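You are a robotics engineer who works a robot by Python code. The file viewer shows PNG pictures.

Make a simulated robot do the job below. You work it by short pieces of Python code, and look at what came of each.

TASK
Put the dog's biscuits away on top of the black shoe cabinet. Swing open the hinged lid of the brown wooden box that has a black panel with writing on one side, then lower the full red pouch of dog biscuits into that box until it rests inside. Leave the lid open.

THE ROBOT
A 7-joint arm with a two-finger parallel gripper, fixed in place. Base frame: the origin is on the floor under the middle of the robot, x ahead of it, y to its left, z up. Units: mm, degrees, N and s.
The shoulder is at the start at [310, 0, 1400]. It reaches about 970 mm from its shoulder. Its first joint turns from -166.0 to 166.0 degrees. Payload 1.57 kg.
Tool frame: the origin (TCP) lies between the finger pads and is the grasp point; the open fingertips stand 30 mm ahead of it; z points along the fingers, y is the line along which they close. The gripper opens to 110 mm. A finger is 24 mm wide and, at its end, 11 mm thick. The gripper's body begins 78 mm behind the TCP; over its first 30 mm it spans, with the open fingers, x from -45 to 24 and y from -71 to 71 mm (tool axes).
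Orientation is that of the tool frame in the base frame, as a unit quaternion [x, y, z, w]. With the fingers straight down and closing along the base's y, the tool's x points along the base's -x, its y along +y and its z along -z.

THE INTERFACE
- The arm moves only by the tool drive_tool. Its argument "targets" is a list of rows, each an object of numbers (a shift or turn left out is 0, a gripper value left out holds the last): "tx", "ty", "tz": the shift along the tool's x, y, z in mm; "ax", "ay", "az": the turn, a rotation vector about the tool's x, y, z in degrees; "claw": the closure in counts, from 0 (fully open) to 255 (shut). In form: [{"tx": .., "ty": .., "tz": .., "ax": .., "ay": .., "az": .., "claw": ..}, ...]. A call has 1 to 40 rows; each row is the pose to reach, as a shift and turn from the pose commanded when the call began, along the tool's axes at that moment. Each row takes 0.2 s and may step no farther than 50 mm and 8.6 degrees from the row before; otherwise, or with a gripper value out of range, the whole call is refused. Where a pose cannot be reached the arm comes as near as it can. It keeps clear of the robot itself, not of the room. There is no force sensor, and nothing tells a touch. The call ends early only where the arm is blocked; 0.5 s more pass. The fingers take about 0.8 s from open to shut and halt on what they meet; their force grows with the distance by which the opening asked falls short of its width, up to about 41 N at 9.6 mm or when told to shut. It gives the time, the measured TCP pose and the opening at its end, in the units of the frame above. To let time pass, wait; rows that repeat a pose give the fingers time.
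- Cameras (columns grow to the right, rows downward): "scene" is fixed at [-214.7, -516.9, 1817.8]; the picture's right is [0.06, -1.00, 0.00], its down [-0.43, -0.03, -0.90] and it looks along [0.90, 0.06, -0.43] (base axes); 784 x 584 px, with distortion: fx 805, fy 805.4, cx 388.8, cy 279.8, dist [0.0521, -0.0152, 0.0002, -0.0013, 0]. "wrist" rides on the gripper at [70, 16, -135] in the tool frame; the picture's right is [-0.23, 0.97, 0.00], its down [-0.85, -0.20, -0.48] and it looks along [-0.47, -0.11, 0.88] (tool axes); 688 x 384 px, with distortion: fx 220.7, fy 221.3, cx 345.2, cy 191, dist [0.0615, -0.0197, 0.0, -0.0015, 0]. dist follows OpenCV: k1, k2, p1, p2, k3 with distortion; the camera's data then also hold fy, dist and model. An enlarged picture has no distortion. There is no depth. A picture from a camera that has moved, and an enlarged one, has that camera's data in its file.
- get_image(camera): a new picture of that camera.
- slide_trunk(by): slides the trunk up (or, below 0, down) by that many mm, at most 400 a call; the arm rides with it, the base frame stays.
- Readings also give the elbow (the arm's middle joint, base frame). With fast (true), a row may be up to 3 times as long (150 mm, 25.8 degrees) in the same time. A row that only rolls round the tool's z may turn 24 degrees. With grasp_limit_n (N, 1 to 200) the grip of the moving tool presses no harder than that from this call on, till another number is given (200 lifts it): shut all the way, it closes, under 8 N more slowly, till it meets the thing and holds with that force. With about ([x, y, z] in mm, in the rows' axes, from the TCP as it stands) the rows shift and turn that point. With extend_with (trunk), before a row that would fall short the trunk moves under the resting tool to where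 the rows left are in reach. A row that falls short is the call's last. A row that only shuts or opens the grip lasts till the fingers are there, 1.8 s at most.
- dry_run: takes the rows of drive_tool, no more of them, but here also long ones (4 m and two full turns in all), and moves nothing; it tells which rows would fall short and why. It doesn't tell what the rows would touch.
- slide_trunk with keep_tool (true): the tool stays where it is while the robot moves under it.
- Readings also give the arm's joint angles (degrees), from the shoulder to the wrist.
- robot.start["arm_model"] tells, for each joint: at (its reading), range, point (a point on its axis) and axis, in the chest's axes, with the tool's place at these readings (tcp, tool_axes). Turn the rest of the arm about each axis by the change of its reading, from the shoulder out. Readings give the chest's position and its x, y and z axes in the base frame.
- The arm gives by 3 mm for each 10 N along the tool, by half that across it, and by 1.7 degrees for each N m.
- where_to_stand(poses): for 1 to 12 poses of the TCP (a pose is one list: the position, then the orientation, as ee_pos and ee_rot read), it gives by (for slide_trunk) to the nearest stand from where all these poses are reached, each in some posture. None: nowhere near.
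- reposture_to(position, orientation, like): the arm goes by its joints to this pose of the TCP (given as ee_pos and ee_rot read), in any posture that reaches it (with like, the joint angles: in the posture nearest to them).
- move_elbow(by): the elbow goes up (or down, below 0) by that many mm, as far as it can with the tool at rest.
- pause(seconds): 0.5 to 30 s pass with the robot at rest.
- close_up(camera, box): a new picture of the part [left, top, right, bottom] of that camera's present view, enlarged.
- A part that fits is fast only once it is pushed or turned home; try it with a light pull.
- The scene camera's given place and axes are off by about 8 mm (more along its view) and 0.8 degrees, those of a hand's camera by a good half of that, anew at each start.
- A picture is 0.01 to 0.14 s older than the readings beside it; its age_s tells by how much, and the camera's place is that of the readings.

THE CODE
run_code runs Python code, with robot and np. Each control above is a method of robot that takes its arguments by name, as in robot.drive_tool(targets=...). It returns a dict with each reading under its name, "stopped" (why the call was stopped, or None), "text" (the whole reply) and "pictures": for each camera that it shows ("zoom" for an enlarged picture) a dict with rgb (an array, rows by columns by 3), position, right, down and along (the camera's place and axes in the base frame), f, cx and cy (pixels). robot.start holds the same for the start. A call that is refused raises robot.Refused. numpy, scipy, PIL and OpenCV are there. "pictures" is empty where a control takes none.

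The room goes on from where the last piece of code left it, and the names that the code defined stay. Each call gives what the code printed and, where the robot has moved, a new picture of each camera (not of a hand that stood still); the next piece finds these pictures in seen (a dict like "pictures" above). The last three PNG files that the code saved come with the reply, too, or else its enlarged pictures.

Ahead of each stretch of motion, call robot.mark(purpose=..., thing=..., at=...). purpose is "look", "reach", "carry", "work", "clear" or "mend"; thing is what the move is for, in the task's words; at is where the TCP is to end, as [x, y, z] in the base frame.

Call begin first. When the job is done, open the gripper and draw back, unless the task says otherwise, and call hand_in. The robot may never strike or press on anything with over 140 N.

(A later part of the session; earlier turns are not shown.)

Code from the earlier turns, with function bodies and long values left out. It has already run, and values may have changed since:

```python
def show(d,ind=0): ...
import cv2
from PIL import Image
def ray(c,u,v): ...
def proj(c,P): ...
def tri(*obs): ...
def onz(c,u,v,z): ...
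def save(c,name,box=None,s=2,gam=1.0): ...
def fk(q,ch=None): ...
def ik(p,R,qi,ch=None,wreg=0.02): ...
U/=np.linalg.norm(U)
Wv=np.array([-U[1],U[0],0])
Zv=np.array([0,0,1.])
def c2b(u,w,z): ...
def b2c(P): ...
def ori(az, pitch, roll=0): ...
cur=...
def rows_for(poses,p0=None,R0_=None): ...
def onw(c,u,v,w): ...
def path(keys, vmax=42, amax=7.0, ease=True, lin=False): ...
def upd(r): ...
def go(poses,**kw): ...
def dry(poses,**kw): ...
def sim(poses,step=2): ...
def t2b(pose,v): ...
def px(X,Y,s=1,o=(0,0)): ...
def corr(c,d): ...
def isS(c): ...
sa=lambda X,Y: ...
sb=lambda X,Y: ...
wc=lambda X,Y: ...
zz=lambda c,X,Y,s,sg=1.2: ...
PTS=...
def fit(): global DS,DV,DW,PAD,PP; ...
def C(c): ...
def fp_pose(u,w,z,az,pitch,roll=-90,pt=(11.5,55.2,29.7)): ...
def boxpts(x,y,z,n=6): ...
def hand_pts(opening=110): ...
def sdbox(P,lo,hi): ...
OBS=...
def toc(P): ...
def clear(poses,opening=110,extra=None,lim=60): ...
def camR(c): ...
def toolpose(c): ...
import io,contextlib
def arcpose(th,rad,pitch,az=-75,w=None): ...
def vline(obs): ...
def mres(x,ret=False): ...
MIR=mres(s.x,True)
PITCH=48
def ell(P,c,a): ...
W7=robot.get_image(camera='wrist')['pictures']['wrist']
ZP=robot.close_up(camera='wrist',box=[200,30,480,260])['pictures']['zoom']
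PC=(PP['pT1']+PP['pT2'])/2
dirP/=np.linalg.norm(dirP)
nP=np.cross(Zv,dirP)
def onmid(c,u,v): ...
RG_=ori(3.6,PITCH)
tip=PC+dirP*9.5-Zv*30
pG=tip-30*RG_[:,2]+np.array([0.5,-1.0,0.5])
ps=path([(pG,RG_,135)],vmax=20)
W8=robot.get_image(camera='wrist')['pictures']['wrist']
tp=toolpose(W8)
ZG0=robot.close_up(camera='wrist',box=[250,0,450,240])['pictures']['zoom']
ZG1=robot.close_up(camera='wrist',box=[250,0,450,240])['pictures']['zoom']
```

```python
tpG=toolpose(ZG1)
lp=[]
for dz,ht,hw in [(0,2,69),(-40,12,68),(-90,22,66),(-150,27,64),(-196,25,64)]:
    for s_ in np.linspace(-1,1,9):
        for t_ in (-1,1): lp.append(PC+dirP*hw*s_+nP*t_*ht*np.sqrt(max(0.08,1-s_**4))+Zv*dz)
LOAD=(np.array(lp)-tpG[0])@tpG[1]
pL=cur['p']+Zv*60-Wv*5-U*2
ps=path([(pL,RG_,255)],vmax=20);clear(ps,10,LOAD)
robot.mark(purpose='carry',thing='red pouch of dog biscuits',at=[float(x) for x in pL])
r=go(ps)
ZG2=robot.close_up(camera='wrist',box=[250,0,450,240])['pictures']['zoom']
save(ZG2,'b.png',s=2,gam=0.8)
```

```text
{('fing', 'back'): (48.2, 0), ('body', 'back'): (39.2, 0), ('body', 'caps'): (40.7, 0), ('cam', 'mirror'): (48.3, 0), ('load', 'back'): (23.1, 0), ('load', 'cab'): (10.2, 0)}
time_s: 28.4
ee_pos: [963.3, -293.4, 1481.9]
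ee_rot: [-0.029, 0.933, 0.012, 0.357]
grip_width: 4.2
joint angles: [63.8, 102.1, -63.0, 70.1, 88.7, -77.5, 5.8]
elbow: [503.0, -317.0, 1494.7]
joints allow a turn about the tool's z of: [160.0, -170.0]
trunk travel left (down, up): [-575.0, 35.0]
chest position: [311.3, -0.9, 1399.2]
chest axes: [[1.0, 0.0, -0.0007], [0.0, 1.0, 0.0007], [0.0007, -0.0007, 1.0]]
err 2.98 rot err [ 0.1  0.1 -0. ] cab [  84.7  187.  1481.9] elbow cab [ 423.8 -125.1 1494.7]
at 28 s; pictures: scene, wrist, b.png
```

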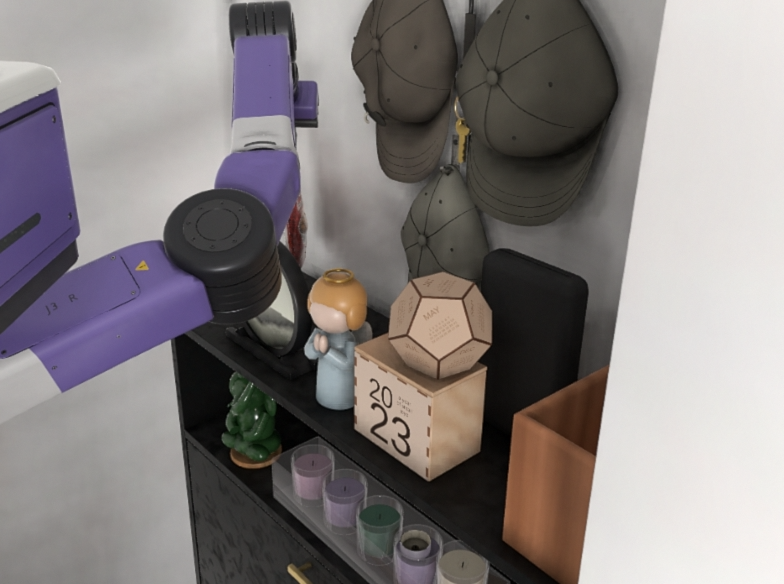

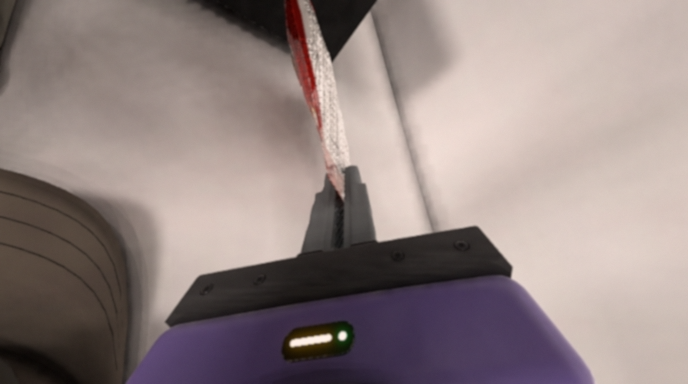

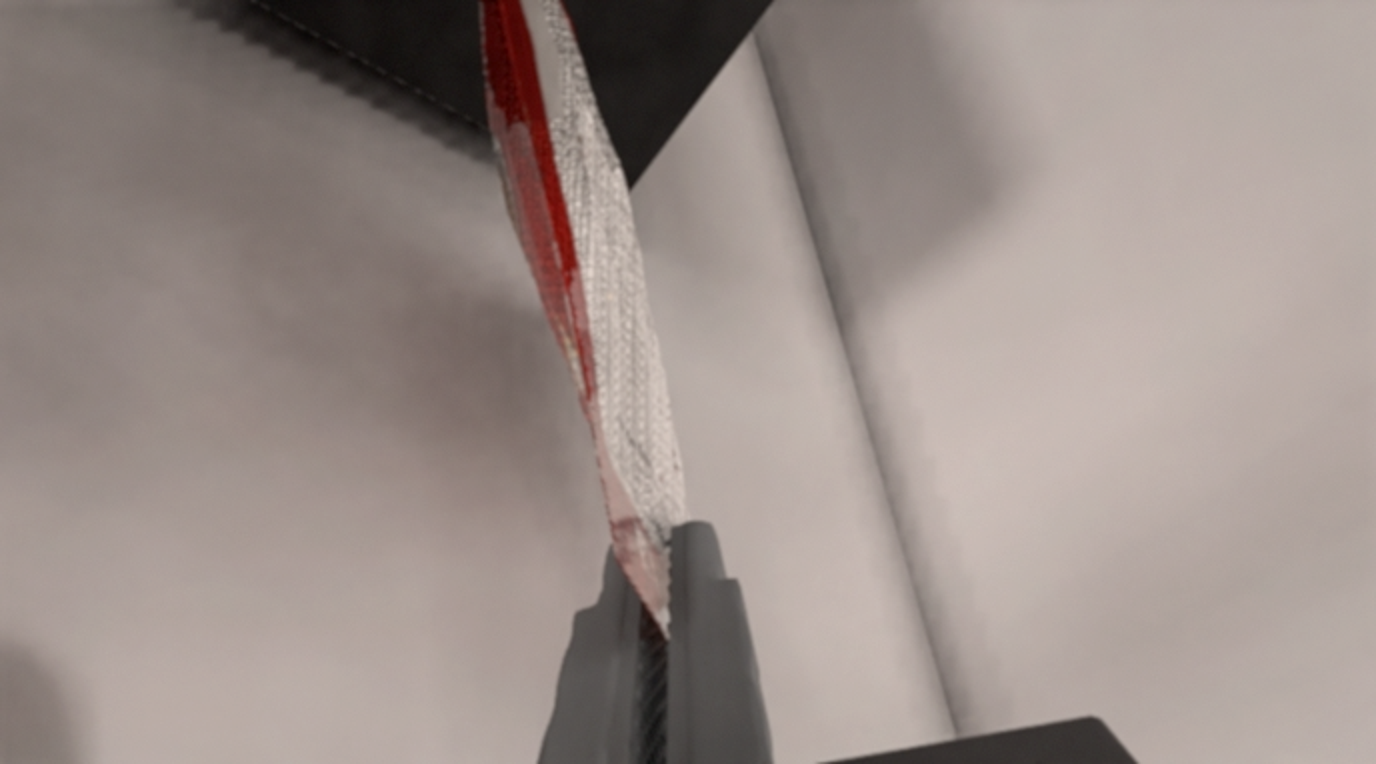

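```python
ZG3=robot.close_up(camera='wrist',box=[250,0,450,240])['pictures']['zoom']
ZS3=robot.close_up(camera='scene',box=[240,170,380,310])['pictures']['zoom']
save(ZG3,'a.png',s=2,gam=0.8);save(ZS3,'b.png',s=1.3,gam=0.7)
OBS['mirror']=lambda P:np.min(np.linalg.norm(P[:,None,:]-MIR[None,::4,:],axis=2),axis=1)
HB=-55
RB=ori(HB,PITCH)
def place_pose(u,w,zb,R):
    # pose that puts the pouch's centre line at (u,w) and its bottom at zb
    ctr=(PC-Zv*196-tpG[0])@tpG[1]
    return c2b(u,w,zb)-R@ctr
pOver=place_pose(730,108,1425,RB);print(b2c(pOver))
keys=[(c2b(98,150,1585),ori(1,48),255),(c2b(195,68,1645),ori(-11,48),255),(c2b(400,15,1672),ori(-33,48),255),(c2b(600,30,1668),ori(-50,48),255),(pOver,RB,255)]
ps=path(keys,vmax=32,amax=5);dry(ps);clear(ps,10,LOAD);sim(ps,3)
clear([(place_pose(730,108,z,RB),RB) for z in np.arange(1425,1235,-10)],50)
```

```text
[ 727.3   97.1 1615.4]
28 would fall short: row 11, 12, 13, 14, 15, 16, 17, 18, 19, 20, 21, 22, 23, 24, 25, 26, 27, 28 (row 11: the arm would meet the robot's body; short by 13.0 mm and 1.0 degrees; another posture of the arm reaches the last pose; with extend_with the robot looks for a place from which the rows are in reach)
{('fing', 'back'): (55.2, 0), ('body', 'back'): (46.5, 0), ('body', 'caps'): (40.0, 2), ('load', 'back'): (30.1, 0), ('load', 'mirror'): (35.4, 5), ('load', 'dodeca'): (26.8, 19), ('body', 'side'): (13.3, 27), ('load', 'box'): (32.7, 27), ('load', 'lid'): (26.9, 27), ('load', 'side'): (45.9, 27), ('fing', 'side'): (56.6, 27)}
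0 [  83.2  183.5 1492.8] [ 63.4 103.  -62.8  69.7  88.9 -78.1   6.3] 0.0 elb [ 420.9 -125.1 1503.2]
3 [  93.3  155.4 1574.6] [ 63.  110.7 -59.3  65.6  92.4 -84.    7.8] 0.0 elb [ 413.5 -141.7 1553.4]
6 [ 149.3  104.4 1627.1] [ 71.9 115.5 -54.   73.9  95.1 -89.3  17.4] 0.0 elb [ 460.3 -172.6 1584.5]
9 [ 222.6   51.7 1651.9] [ 83.8 117.6 -47.5  84.2  97.3 -94.1  28. ] 0.0 elb [ 518.4 -213.8 1599.7]
12 [ 311.5   26.  1666.5] [ 94.4 117.6 -42.3  87.5  98.1 -98.5  31.2] 0.0 elb [ 565.9 -255.4 1601.8]
15 [ 404.6   14.6 1672. ] [ 103.4  116.3  -39.5   87.3   96.7 -101.5   30.6] 0.0 elb [ 602.5 -293.5 1595.8]
18 [ 498.4   12.1 1671.1] [ 110.2  114.8  -39.2   84.    93.4 -102.8   27.4] 0.0 elb [ 628.  -324.8 1586.8]
21 [ 591.    26.9 1668.4] [ 113.   114.1  -41.7   74.9   88.7 -101.6   20.1] 0.0 elb [ 637.4 -337.3 1581.9]
24 [ 674.1   62.7 1646.1] [111.2 112.9 -46.2  62.1  83.8 -97.1  10. ] 0.0 elb [ 636.2 -324.3 1572.6]
27 [ 727.3   97.1 1615.4] [107.5 111.6 -49.8  50.8  80.3 -92.3   2.3] 0.0 elb [ 628.4 -301.6 1563.4]
{('fing', 'side'): (37.0, 18), ('body', 'side'): (13.3, 0), ('fing', 'lid'): (18.0, 18), ('body', 'lid'): (-0.3, 18), ('fing', 'box'): (13.0, 18)}
at 28 s; pictures: scene, wrist, a.png, b.png
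```

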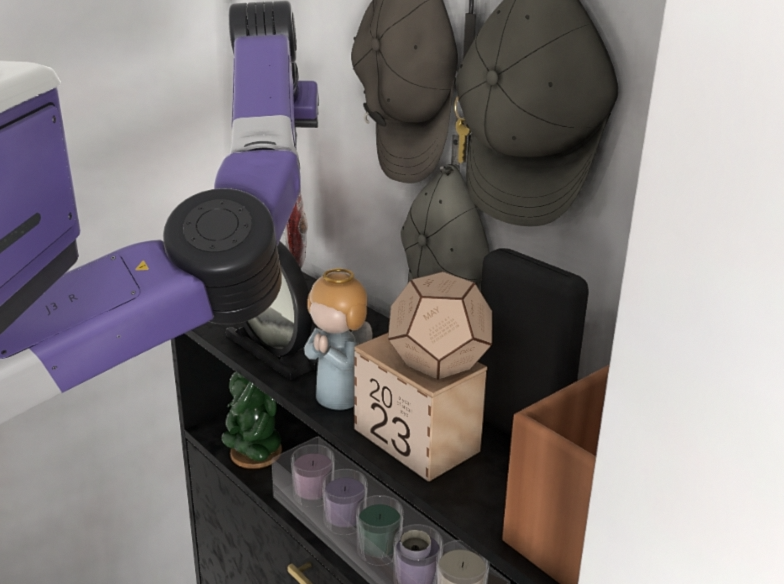

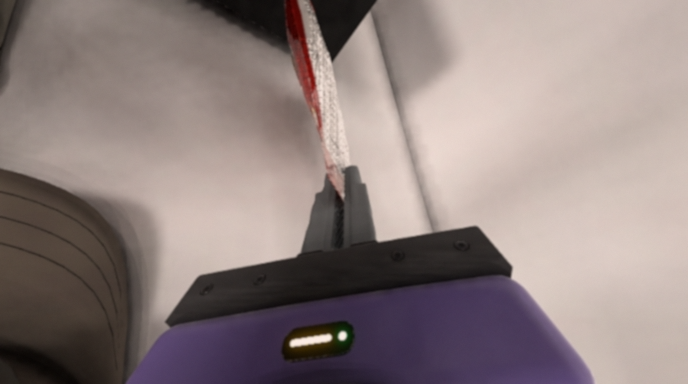

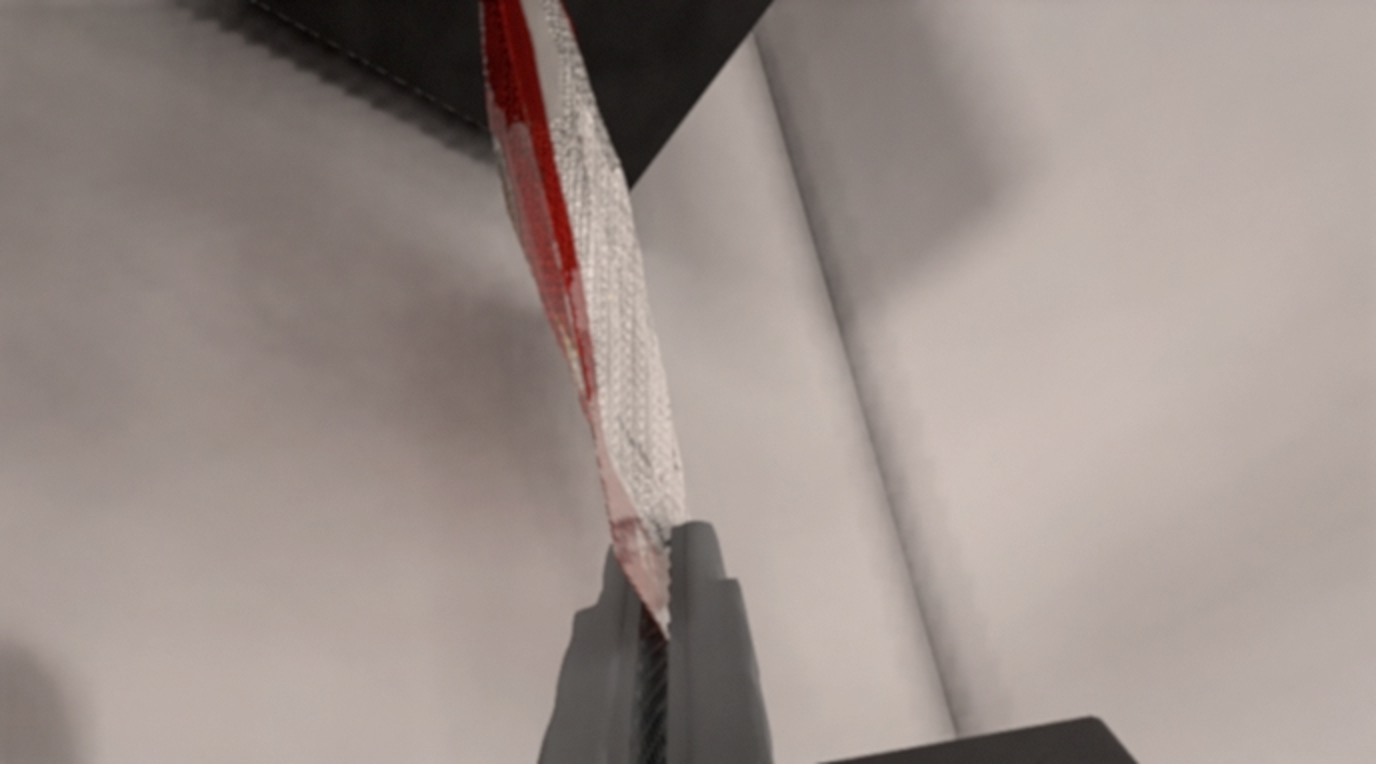

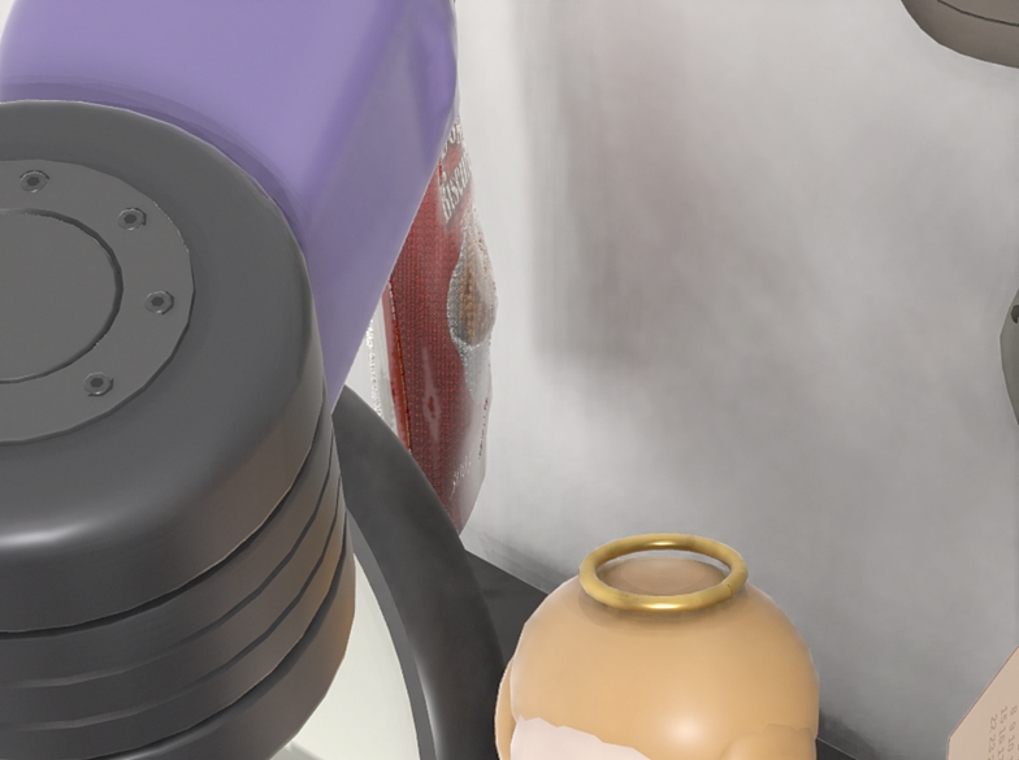

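```python
def shifted(ps,dz): return [(p_[0]-Zv*dz*min(1,(i+1)/3),p_[1],p_[2]) for i,p_ in enumerate(ps)]
cands={
 'A':[(c2b(98,150,1580),ori(1,48),255),(c2b(195,68,1625),ori(-11,48),255),(c2b(380,-30,1622),ori(-36,48),255),(c2b(560,-75,1620),ori(-58,48),255),(c2b(680,-20,1618),ori(-58,48),255),(pOver,RB,255)],
 'B':[(c2b(98,150,1585),ori(1,48),255),(c2b(195,90,1640),ori(-18,48),255),(c2b(380,60,1665),ori(-42,48),255),(c2b(580,60,1665),ori(-58,48),255),(pOver,RB,255)],
 'C':[(c2b(98,150,1580),ori(1,48),255),(c2b(195,68,1622),ori(-11,48),255),(c2b(380,-20,1615),ori(-45,48),255),(c2b(540,-50,1612),ori(-75,48),255),(c2b(670,0,1612),ori(-68,48),255),(pOver,RB,255)],
}
for n_,ks in cands.items():
    pz=path(ks,vmax=32,amax=5);print(n_);dry(pz);dry(shifted(pz,35));clear(pz,10,LOAD)
```

```text
A
30 would fall short: row 17, 18, 19, 20, 21, 30 (row 17: the arm would meet the robot's body; short by 27.0 mm and 4.0 degrees; another posture of the arm reaches the last pose; with extend_with the robot looks for a place from which the rows are in reach)
30 every row is in reach
{('fing', 'back'): (55.3, 0), ('body', 'back'): (46.6, 0), ('body', 'caps'): (40.2, 1), ('load', 'back'): (30.2, 0), ('load', 'mirror'): (25.6, 5), ('load', 'angel'): (20.8, 16), ('load', 'dodeca'): (23.1, 18), ('load', 'box'): (32.7, 29), ('body', 'side'): (13.3, 29), ('load', 'lid'): (26.9, 29), ('load', 'side'): (45.9, 29), ('fing', 'side'): (56.6, 29)}
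B
27 would fall short: row 11, 12, 13, 14, 15, 16, 17, 18, 19, 20, 21, 22, 23, 24, 25, 26, 27 (row 11: the arm would meet the robot's body; short by 16.0 mm and 2.0 degrees; another posture of the arm reaches the last pose; with extend_with the robot looks for a place from which the rows are in reach)
27 every row is in reach
{('fing', 'back'): (55.6, 0), ('body', 'back'): (46.9, 0), ('body', 'caps'): (40.3, 2), ('load', 'back'): (30.5, 0), ('load', 'mirror'): (35.3, 5), ('load', 'caps'): (22.9, 11), ('load', 'angel'): (58.9, 11), ('load', 'dodeca'): (20.6, 19), ('body', 'side'): (13.3, 26), ('load', 'box'): (32.7, 26), ('load', 'lid'): (26.9, 26), ('load', 'side'): (45.9, 26), ('fing', 'side'): (56.6, 26)}
C
31 would fall short: row 15, 16, 17, 18, 19, 20, 21, 22, 23, 24, 25, 31 (row 15: the arm would meet the robot's body; short by 17.0 mm and 3.0 degrees; another posture of the arm reaches the last pose; with extend_with the robot looks for a place from which the rows are in reach)
31 would fall short: row 19, 20, 21, 22, 23 (row 19: the arm would meet the robot's body; short by 18.0 mm and 4.0 degrees; another posture of the arm reaches the last pose; with extend_with the robot looks for a place from which the rows are in reach)
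{('fing', 'back'): (55.2, 0), ('body', 'back'): (46.5, 0), ('body', 'caps'): (40.2, 1), ('load', 'back'): (30.1, 0), ('load', 'mirror'): (24.2, 5), ('load', 'angel'): (13.2, 17), ('load', 'dodeca'): (4.3, 20), ('load', 'box'): (29.5, 26), ('body', 'side'): (13.3, 30), ('load', 'lid'): (26.9, 30), ('load', 'side'): (45.9, 30), ('fing', 'side'): (56.6, 30)}
at 28 s; pictures: scene, wrist
```

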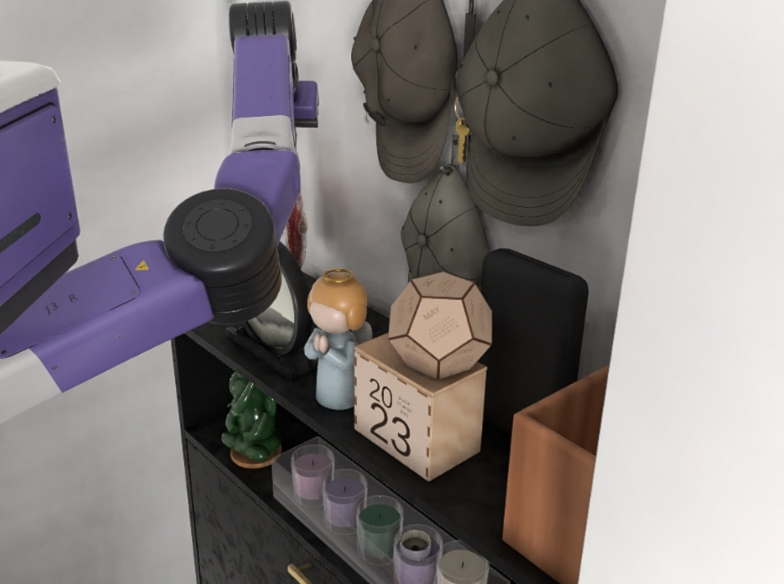

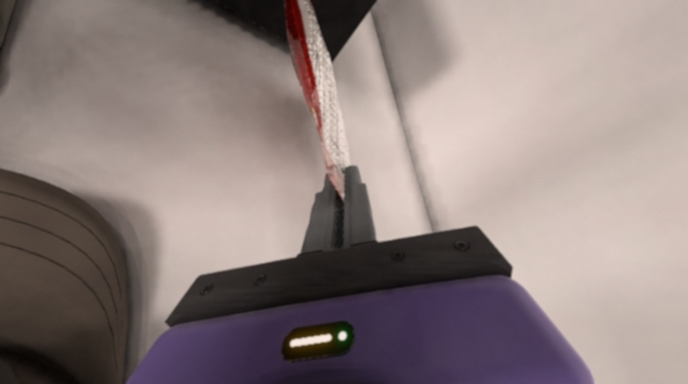

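```python
cW=C(W7);tp=toolpose(W7)
for u,v in [(400,550),(955,453),(332,643),(1025,535)]:
    o,d=ray(cW,*px(u,v,2));o=tp[1].T@(o-tp[0]);d=tp[1].T@d
    print([ (o+d*(z_-o[2])/d[2]).round(1) for z_ in (-78,-92)])
robot.mark(purpose='carry',thing='red pouch of dog biscuits',at=[float(x) for x in cur['p']+Zv*35])
r=robot.slide_trunk(by=35);print(r['text']);upd(r)
cur['p']=cur['p']+Zv*35
print(cur['pm']-cur['p'])
HB=-57;RB=ori(HB,PITCH);pOver=place_pose(722,108,1425,RB)
cands={
 'D':[(c2b(100,148,1595),ori(1,48),255),(c2b(200,72,1645),ori(-14,48),255),(c2b(390,25,1668),ori(-38,48),255),(c2b(590,28,1668),ori(-55,48),255),(pOver,RB,255)],
 'E':[(c2b(100,148,1595),ori(1,48),255),(c2b(200,80,1648),ori(-16,48),255),(c2b(390,42,1672),ori(-40,48),255),(c2b(590,48,1672),ori(-56,48),255),(pOver,RB,255)],
 'F':[(c2b(100,148,1595),ori(1,48),255),(c2b(200,66,1640),ori(-11,48),255),(c2b(390,-15,1650),ori(-34,48),255),(c2b(570,-40,1645),ori(-52,48),255),(c2b(680,15,1632),ori(-56,48),255),(pOver,RB,255)],
}
for n_,ks in cands.items():
    pz=path(ks,vmax=32,amax=5);print(n_);dry(pz);clear(pz,10,LOAD)
```

```text
[array([ 23., -54., -78.]), array([ 35.7, -37.6, -92. ])]
[array([ 22.6,  55. , -78. ]), array([ 35.4,  47.6, -92. ])]
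[array([ -1. , -84.9, -78. ]), array([ 17. , -61.7, -92. ])]
[array([ -1.1,  68.7, -78. ]), array([ 16.9,  58.3, -92. ])]
time_s: 29.4
ee_pos: [963.3, -293.6, 1516.2]
ee_rot: [-0.029, 0.933, 0.012, 0.357]
grip_width: 4.2
joint angles: [64.2, 102.6, -63.9, 70.3, 89.6, -76.8, 5.8]
elbow: [499.9, -320.6, 1535.0]
trunk travel left (down, up): [-610.0, 0.0]
chest position: [310.8, -1.6, 1434.2]
chest axes: [[1.0, 0.0, -0.0007], [0.0, 1.0, 0.0007], [0.0007, -0.0007, 1.0]]
[ 0.4 -1.   2.1]
D
27 every row is in reach
{('fing', 'back'): (57.0, 0), ('body', 'back'): (48.4, 0), ('body', 'caps'): (34.3, 0), ('load', 'back'): (31.9, 0), ('load', 'mirror'): (38.2, 5), ('load', 'caps'): (54.0, 10), ('load', 'dodeca'): (24.1, 17), ('body', 'side'): (22.8, 26), ('load', 'box'): (32.7, 26), ('load', 'lid'): (34.0, 26), ('load', 'side'): (53.0, 26)}
E
26 would fall short: row 13, 14 (row 13: the arm would meet the robot's body; short by 4.0 mm and 0.0 degrees; another posture of the arm reaches the last pose; with extend_with the robot looks for a place from which the rows are in reach)
{('fing', 'back'): (57.3, 0), ('body', 'back'): (48.8, 0), ('body', 'caps'): (34.5, 0), ('load', 'back'): (32.2, 0), ('load', 'mirror'): (40.2, 4), ('load', 'caps'): (39.0, 10), ('load', 'dodeca'): (27.7, 18), ('body', 'side'): (22.8, 25), ('load', 'box'): (32.7, 25), ('load', 'lid'): (34.0, 25), ('load', 'side'): (53.0, 25)}
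F
28 every row is in reach
{('fing', 'back'): (57.0, 0), ('body', 'back'): (48.4, 0), ('body', 'caps'): (34.2, 0), ('load', 'back'): (31.9, 0), ('load', 'mirror'): (37.2, 4), ('load', 'angel'): (47.2, 10), ('load', 'dodeca'): (17.7, 18), ('load', 'box'): (32.7, 27), ('body', 'side'): (22.8, 27), ('load', 'lid'): (34.0, 27), ('load', 'side'): (53.0, 27)}
at 29 s; pictures: scene, wrist
```

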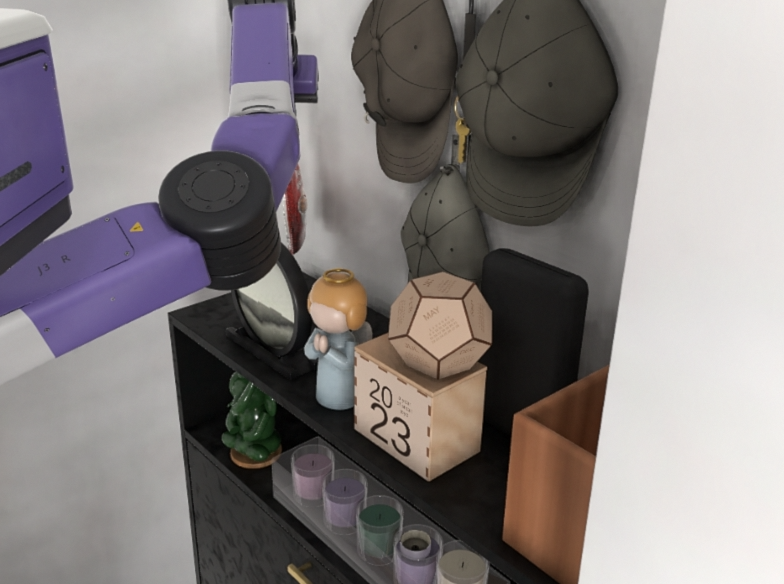

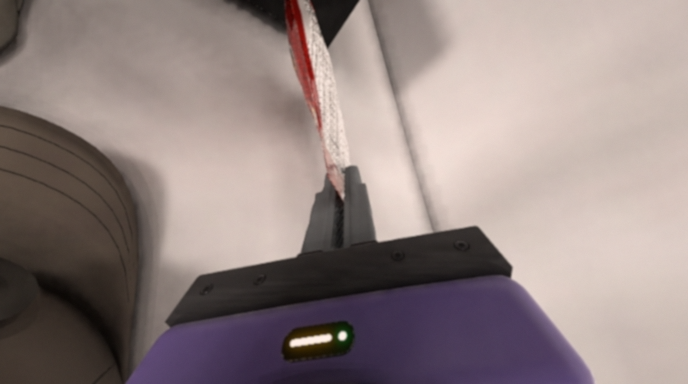

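```python
def hand_pts(opening=110):
    h=opening/2;b=max(57,h+16)
    return dict(fing=np.r_[boxpts((-12,12),(h,h+11),(5,30),3),boxpts((-12,12),(-h-11,-h),(5,30),3),boxpts((-13,13),(h,h+16),(-78,5),4),boxpts((-13,13),(-h-16,-h),(-78,5),4)],
      body=np.r_[boxpts((-26,26),(-b,b),(-125,-78),8),boxpts((-65,-25),(-25,25),(-140,-85),4),boxpts((-45,45),(-50,50),(-280,-108),6)],
      cam=boxpts((50,100),(-15,47),(-175,-118),5))
HB=-53;RB=ori(HB,PITCH);pOver=place_pose(724,108,1420,RB)
keys=[(c2b(100,148,1595),ori(1,48),255),(c2b(200,72,1642),ori(-14,48),255),(c2b(390,25,1661),ori(-37,48),255),(c2b(590,30,1662),ori(-52,48),255),(pOver,RB,255)]
ps=path(keys,vmax=30,amax=4.5);dry(ps);clear(ps,10,LOAD)
robot.mark(purpose='carry',thing='red pouch of dog biscuits',at=[float(x) for x in pOver])
r=go(ps)
W9=robot.get_image(camera='wrist')['pictures']['wrist']
ZW9=robot.close_up(camera='wrist',box=[190,0,450,240])['pictures']['zoom']
ZS9=robot.close_up(camera='scene',box=[470,150,680,450])['pictures']['zoom']
save(ZW9,'a.png',s=2,gam=0.6);save(ZS9,'b.png',s=1.6,gam=0.7)
```

```text
28 every row is in reach
{('fing', 'back'): (56.8, 0), ('body', 'caps'): (44.4, 0), ('load', 'back'): (31.7, 0), ('load', 'mirror'): (36.3, 5), ('load', 'caps'): (53.8, 11), ('load', 'angel'): (55.5, 10), ('load', 'dodeca'): (17.5, 19), ('load', 'box'): (27.7, 27), ('body', 'side'): (33.8, 27), ('load', 'lid'): (33.8, 27), ('load', 'side'): (52.8, 27)}
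time_s: 36.2
ee_pos: [452.9, -686.4, 1612.7]
ee_rot: [0.416, 0.836, -0.159, 0.321]
grip_width: 4.2
joint angles: [107.4, 103.4, -42.2, 59.7, 72.6, -95.7, 3.4]
elbow: [223.7, -356.8, 1550.5]
joints allow a turn about the tool's z of: [180.0, -150.0]
trunk travel left (down, up): [-610.0, 0.0]
chest position: [310.0, 0.2, 1433.8]
chest axes: [[1.0, 0.0, -0.0003], [0.0, 1.0, 0.0011], [0.0003, -0.0011, 1.0]]
err 2.61 rot err [ 0.1 -0.   0.1] cab [ 722.6   97.7 1612.7] elbow cab [ 647.7 -296.7 1550.5]
at 36 s; pictures: scene, wrist, a.png, b.png
```

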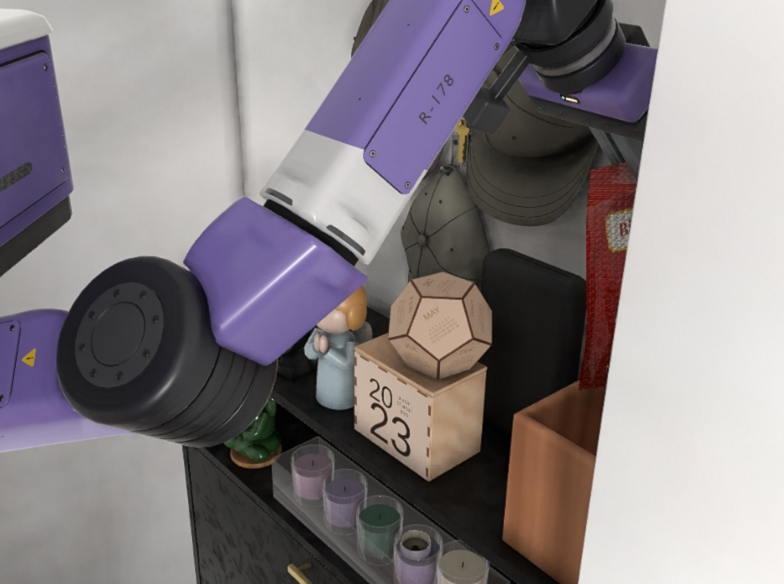

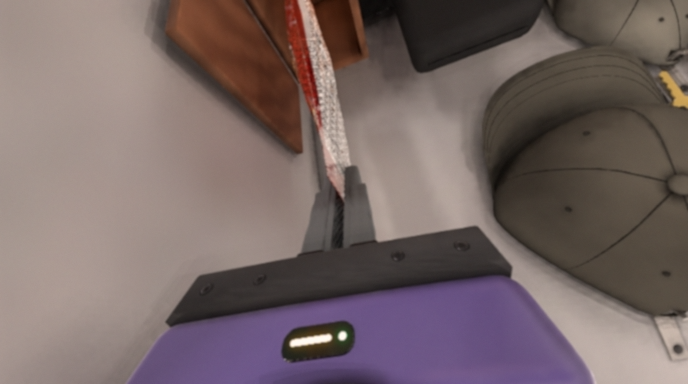

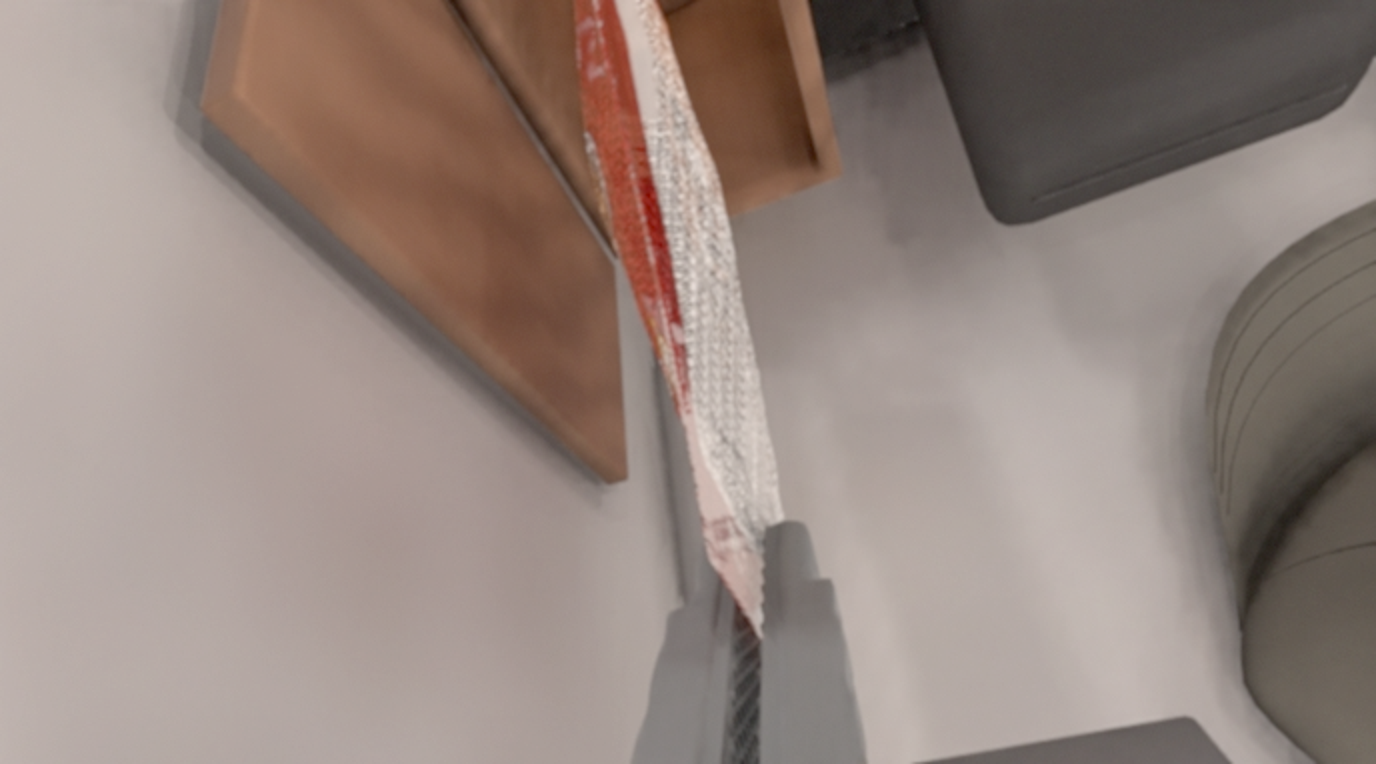

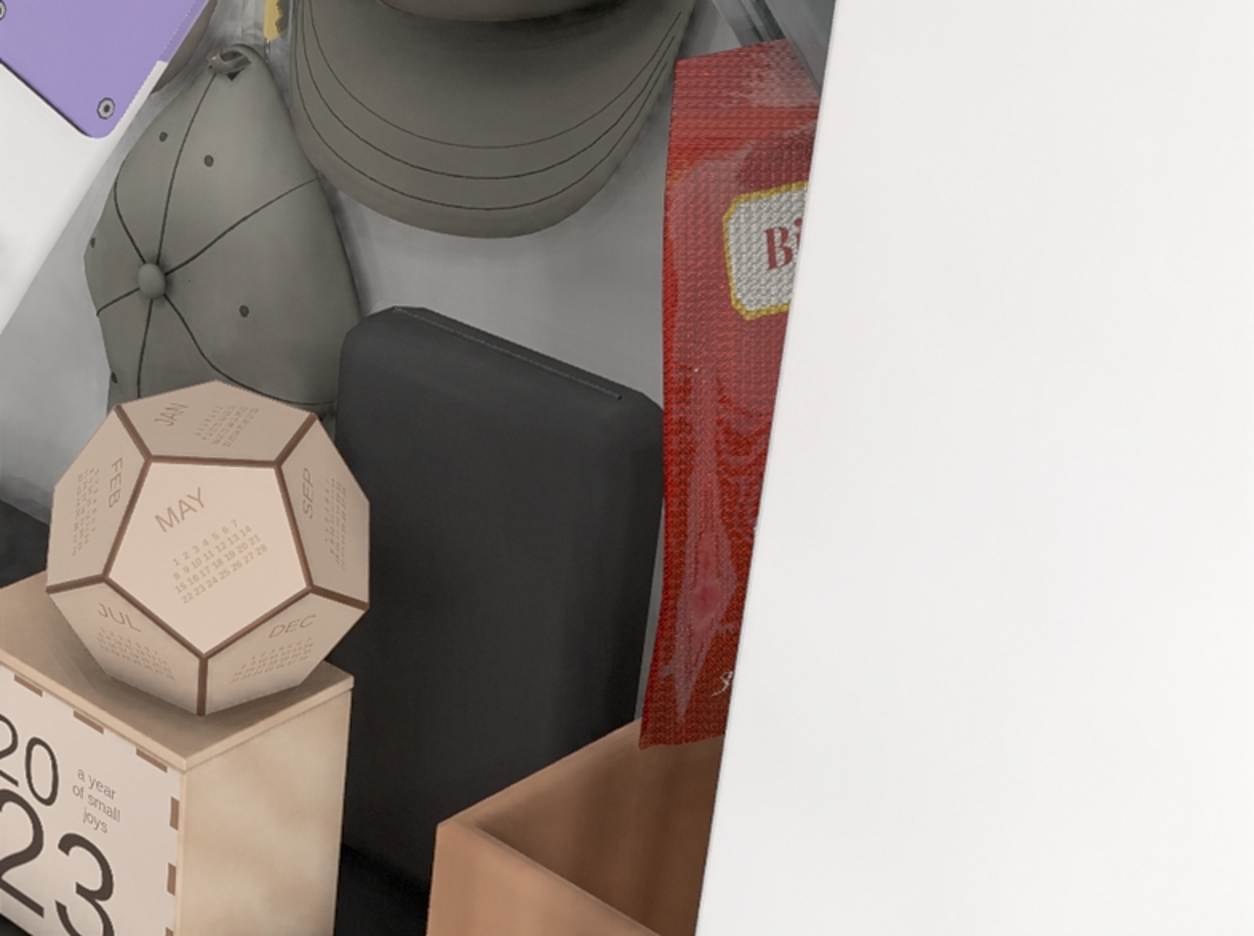

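```python
cs,cw=C(ZS9),C(ZW9);tp9=toolpose(W9)
P,e=tri((cs,*px(676,60,1.6)),(cw,*px(708,555,2)));print('near top',b2c(P),e,'model',b2c(tp9[0]+tp9[1]@((PP['pT2']-tpG[0])@tpG[1])))
# near side seam: for wrist pixels on the seam, meet the scene's seam outline
sil=np.array([px(u,v,1.6) for u,v in [(676,60),(667,180),(663,300),(664,430),(664,540),(654,640),(640,748)]])
for u,v in [(697,460),(688,400),(672,320),(655,230),(640,160),(618,70),(600,0)]:
    o,d=ray(cw,*px(u,v,2));ts=np.linspace(60,330,541);Q=o+np.outer(ts,d);q_=proj(cs,Q)
    er=q_[:,0]-np.interp(q_[:,1],sil[:,1],sil[:,0]);i=np.argmin(abs(er));print((u,v),b2c(Q[i]),round(er[i],1))
o,d=ray(cs,*px(640,748,1.6))
for w_ in (35,40,45,50): print('near bottom',onw(cs,*px(640,748,1.6),w_))
print('rim BL outer, inner',b2c(onz(cw,*px(842,176,2),1380)),b2c(onz(cw,*px(818,166,2),1380)),b2c(onz(cw,*px(778,0,2),1380)),b2c(onz(cw,*px(617,262,2),1381)))
print('rim FL scene',b2c(onz(cs,*px(439,825,1.6),1380)),b2c(onz(cs,*px(470,828,1.6),1380)))
print('lid',[b2c(onz(cw,*px(u,v,2),1500)) for u,v in [(236,97),(203,108),(627,478),(608,484)]])
im=ZW9['rgb'].copy()
for q_ in proj(cw,tp9[0]+LOAD@tp9[1].T): cv2.circle(im,(int(q_[0]),int(q_[1])),1,(0,255,0),-1)
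Image.fromarray(im).resize((1376,764)).save('a.png')
im=ZS9['rgb'].copy()
for q_ in proj(cs,tp9[0]+LOAD@tp9[1].T): cv2.circle(im,(int(q_[0]),int(q_[1])),2,(0,255,0),-1)
Image.fromarray(im).resize((1176,877)).save('b.png')
```

```text
near top [ 711.9   37.9 1621.8] [0.2 0.2] model [ 713.6   42.6 1619.3]
(697, 460) [ 712.    38.9 1605.7] -0.1
(688, 400) [ 712.3   39.6 1594.2] 0.1
(672, 320) [ 713.5   40.2 1577.2] 0.1
(655, 230) [ 714.9   41.7 1555. ] 0.3
(640, 160) [ 716.7   43.3 1534.7] -0.0
(618, 70) [ 719.9   45.4 1504.3] 0.2
(600, 0) [ 722.3   45.7 1479.3] -0.1
near bottom [ 730.1   35.  1428.2]
near bottom [ 727.    40.  1424.6]
near bottom [ 723.9   45.  1421. ]
near bottom [ 720.8   50.  1417.4]
rim BL outer, inner [ 682.9  201.6 1380. ] [ 691.7  191.9 1380. ] [ 688.2  122.6 1380. ] [ 795.4  197.5 1381. ]
rim FL scene [ 674.6   21.1 1380. ] [ 681.7   26.9 1380. ]
lid [array([ 794.7,   20.4, 1500. ]), array([ 802.4,   19.4, 1500. ]), array([ 800.9,  196.5, 1500. ]), array([ 810.1,  196.4, 1500. ])]
at 36 s; pictures: a.png, b.png
```

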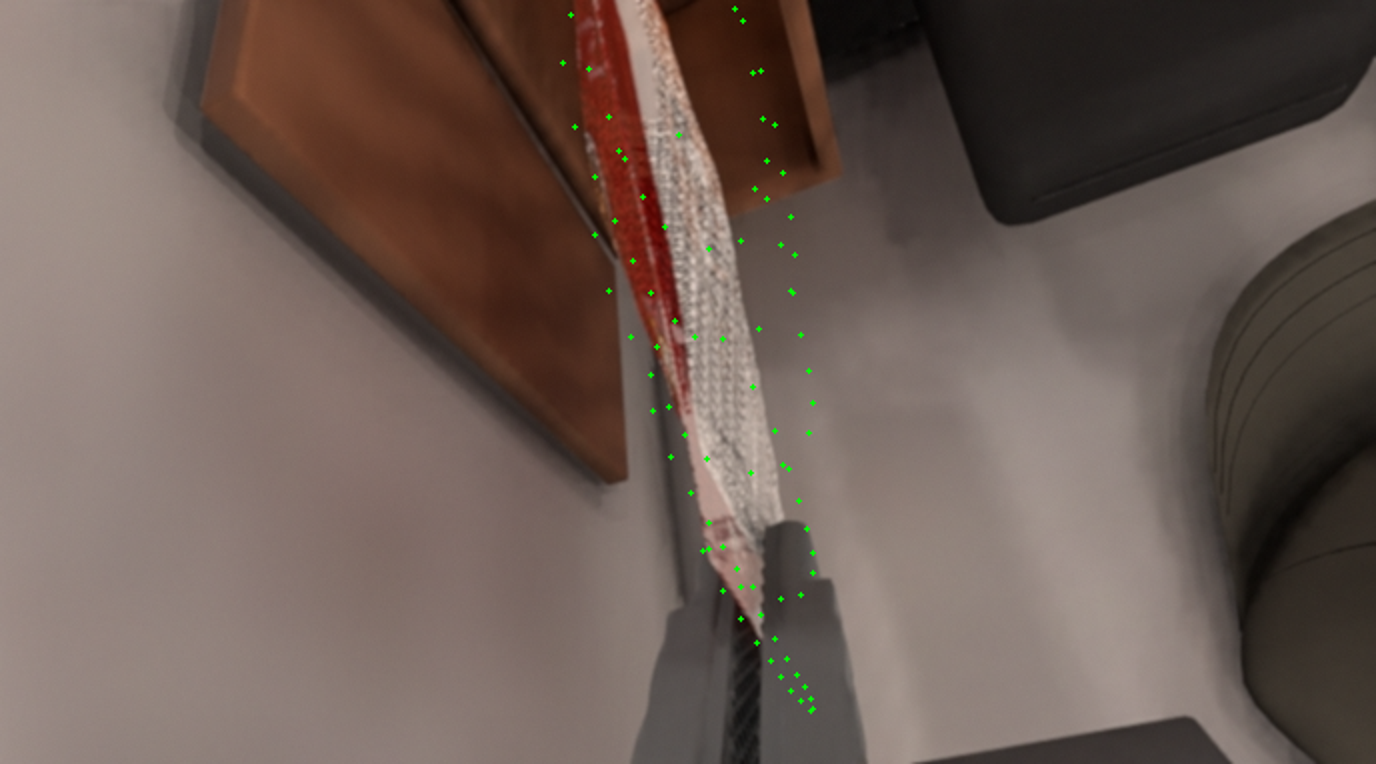

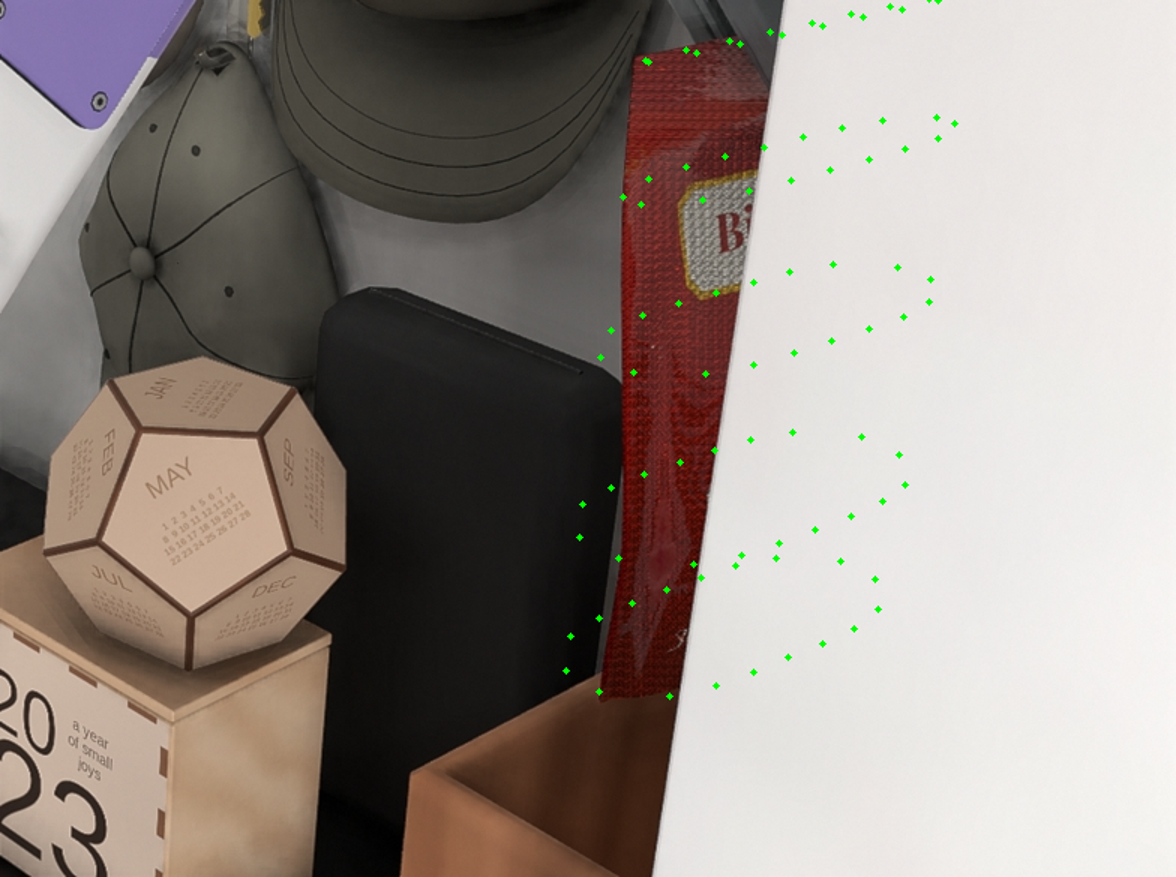

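```python
print('floor',[onw(cw,*px(u,v,2),191) for u,v in [(668,13),(698,1)]])
p0=cur['p'].copy()
pE=p0+Wv*4-Zv*85
ps=path([(p0+Wv*4-Zv*28,RB,255),(pE,RB,255)],vmax=18);dry(ps);clear(ps,10)
robot.mark(purpose='carry',thing='red pouch of dog biscuits',at=[float(x) for x in pE])
r=go(ps)
ZW10=robot.close_up(camera='wrist',box=[190,0,450,240])['pictures']['zoom']
ZS10=robot.close_up(camera='scene',box=[470,220,680,520])['pictures']['zoom']
save(ZW10,'a.png',s=2,gam=0.6);save(ZS10,'b.png',s=1.6,gam=0.7)
```

```text
floor [array([ 748.2,  191. , 1238.9]), array([ 731.2,  191. , 1241.1])]
7 every row is in reach
{('body', 'side'): (33.8, 0), ('fing', 'lid'): (47.2, 6)}
time_s: 37.8
ee_pos: [458.3, -688.9, 1526.8]
ee_rot: [0.415, 0.836, -0.16, 0.321]
grip_width: 4.2
joint angles: [111.0, 92.1, -44.1, 74.0, 69.3, -92.9, 8.1]
elbow: [198.4, -365.0, 1478.9]
joints allow a turn about the tool's z of: [180.0, -180.0]
trunk travel left (down, up): [-610.0, 0.0]
chest position: [310.1, -2.3, 1436.8]
chest axes: [[1.0, 0.0, -0.0002], [0.0, 1.0, 0.0012], [0.0002, -0.0012, 1.0]]
err 2.96 rot err [-0.1  0.   0.2] cab [ 720.6  103.3 1526.8] elbow cab [ 671.3 -309.  1478.9]
at 38 s; pictures: scene, wrist, a.png, b.png
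```

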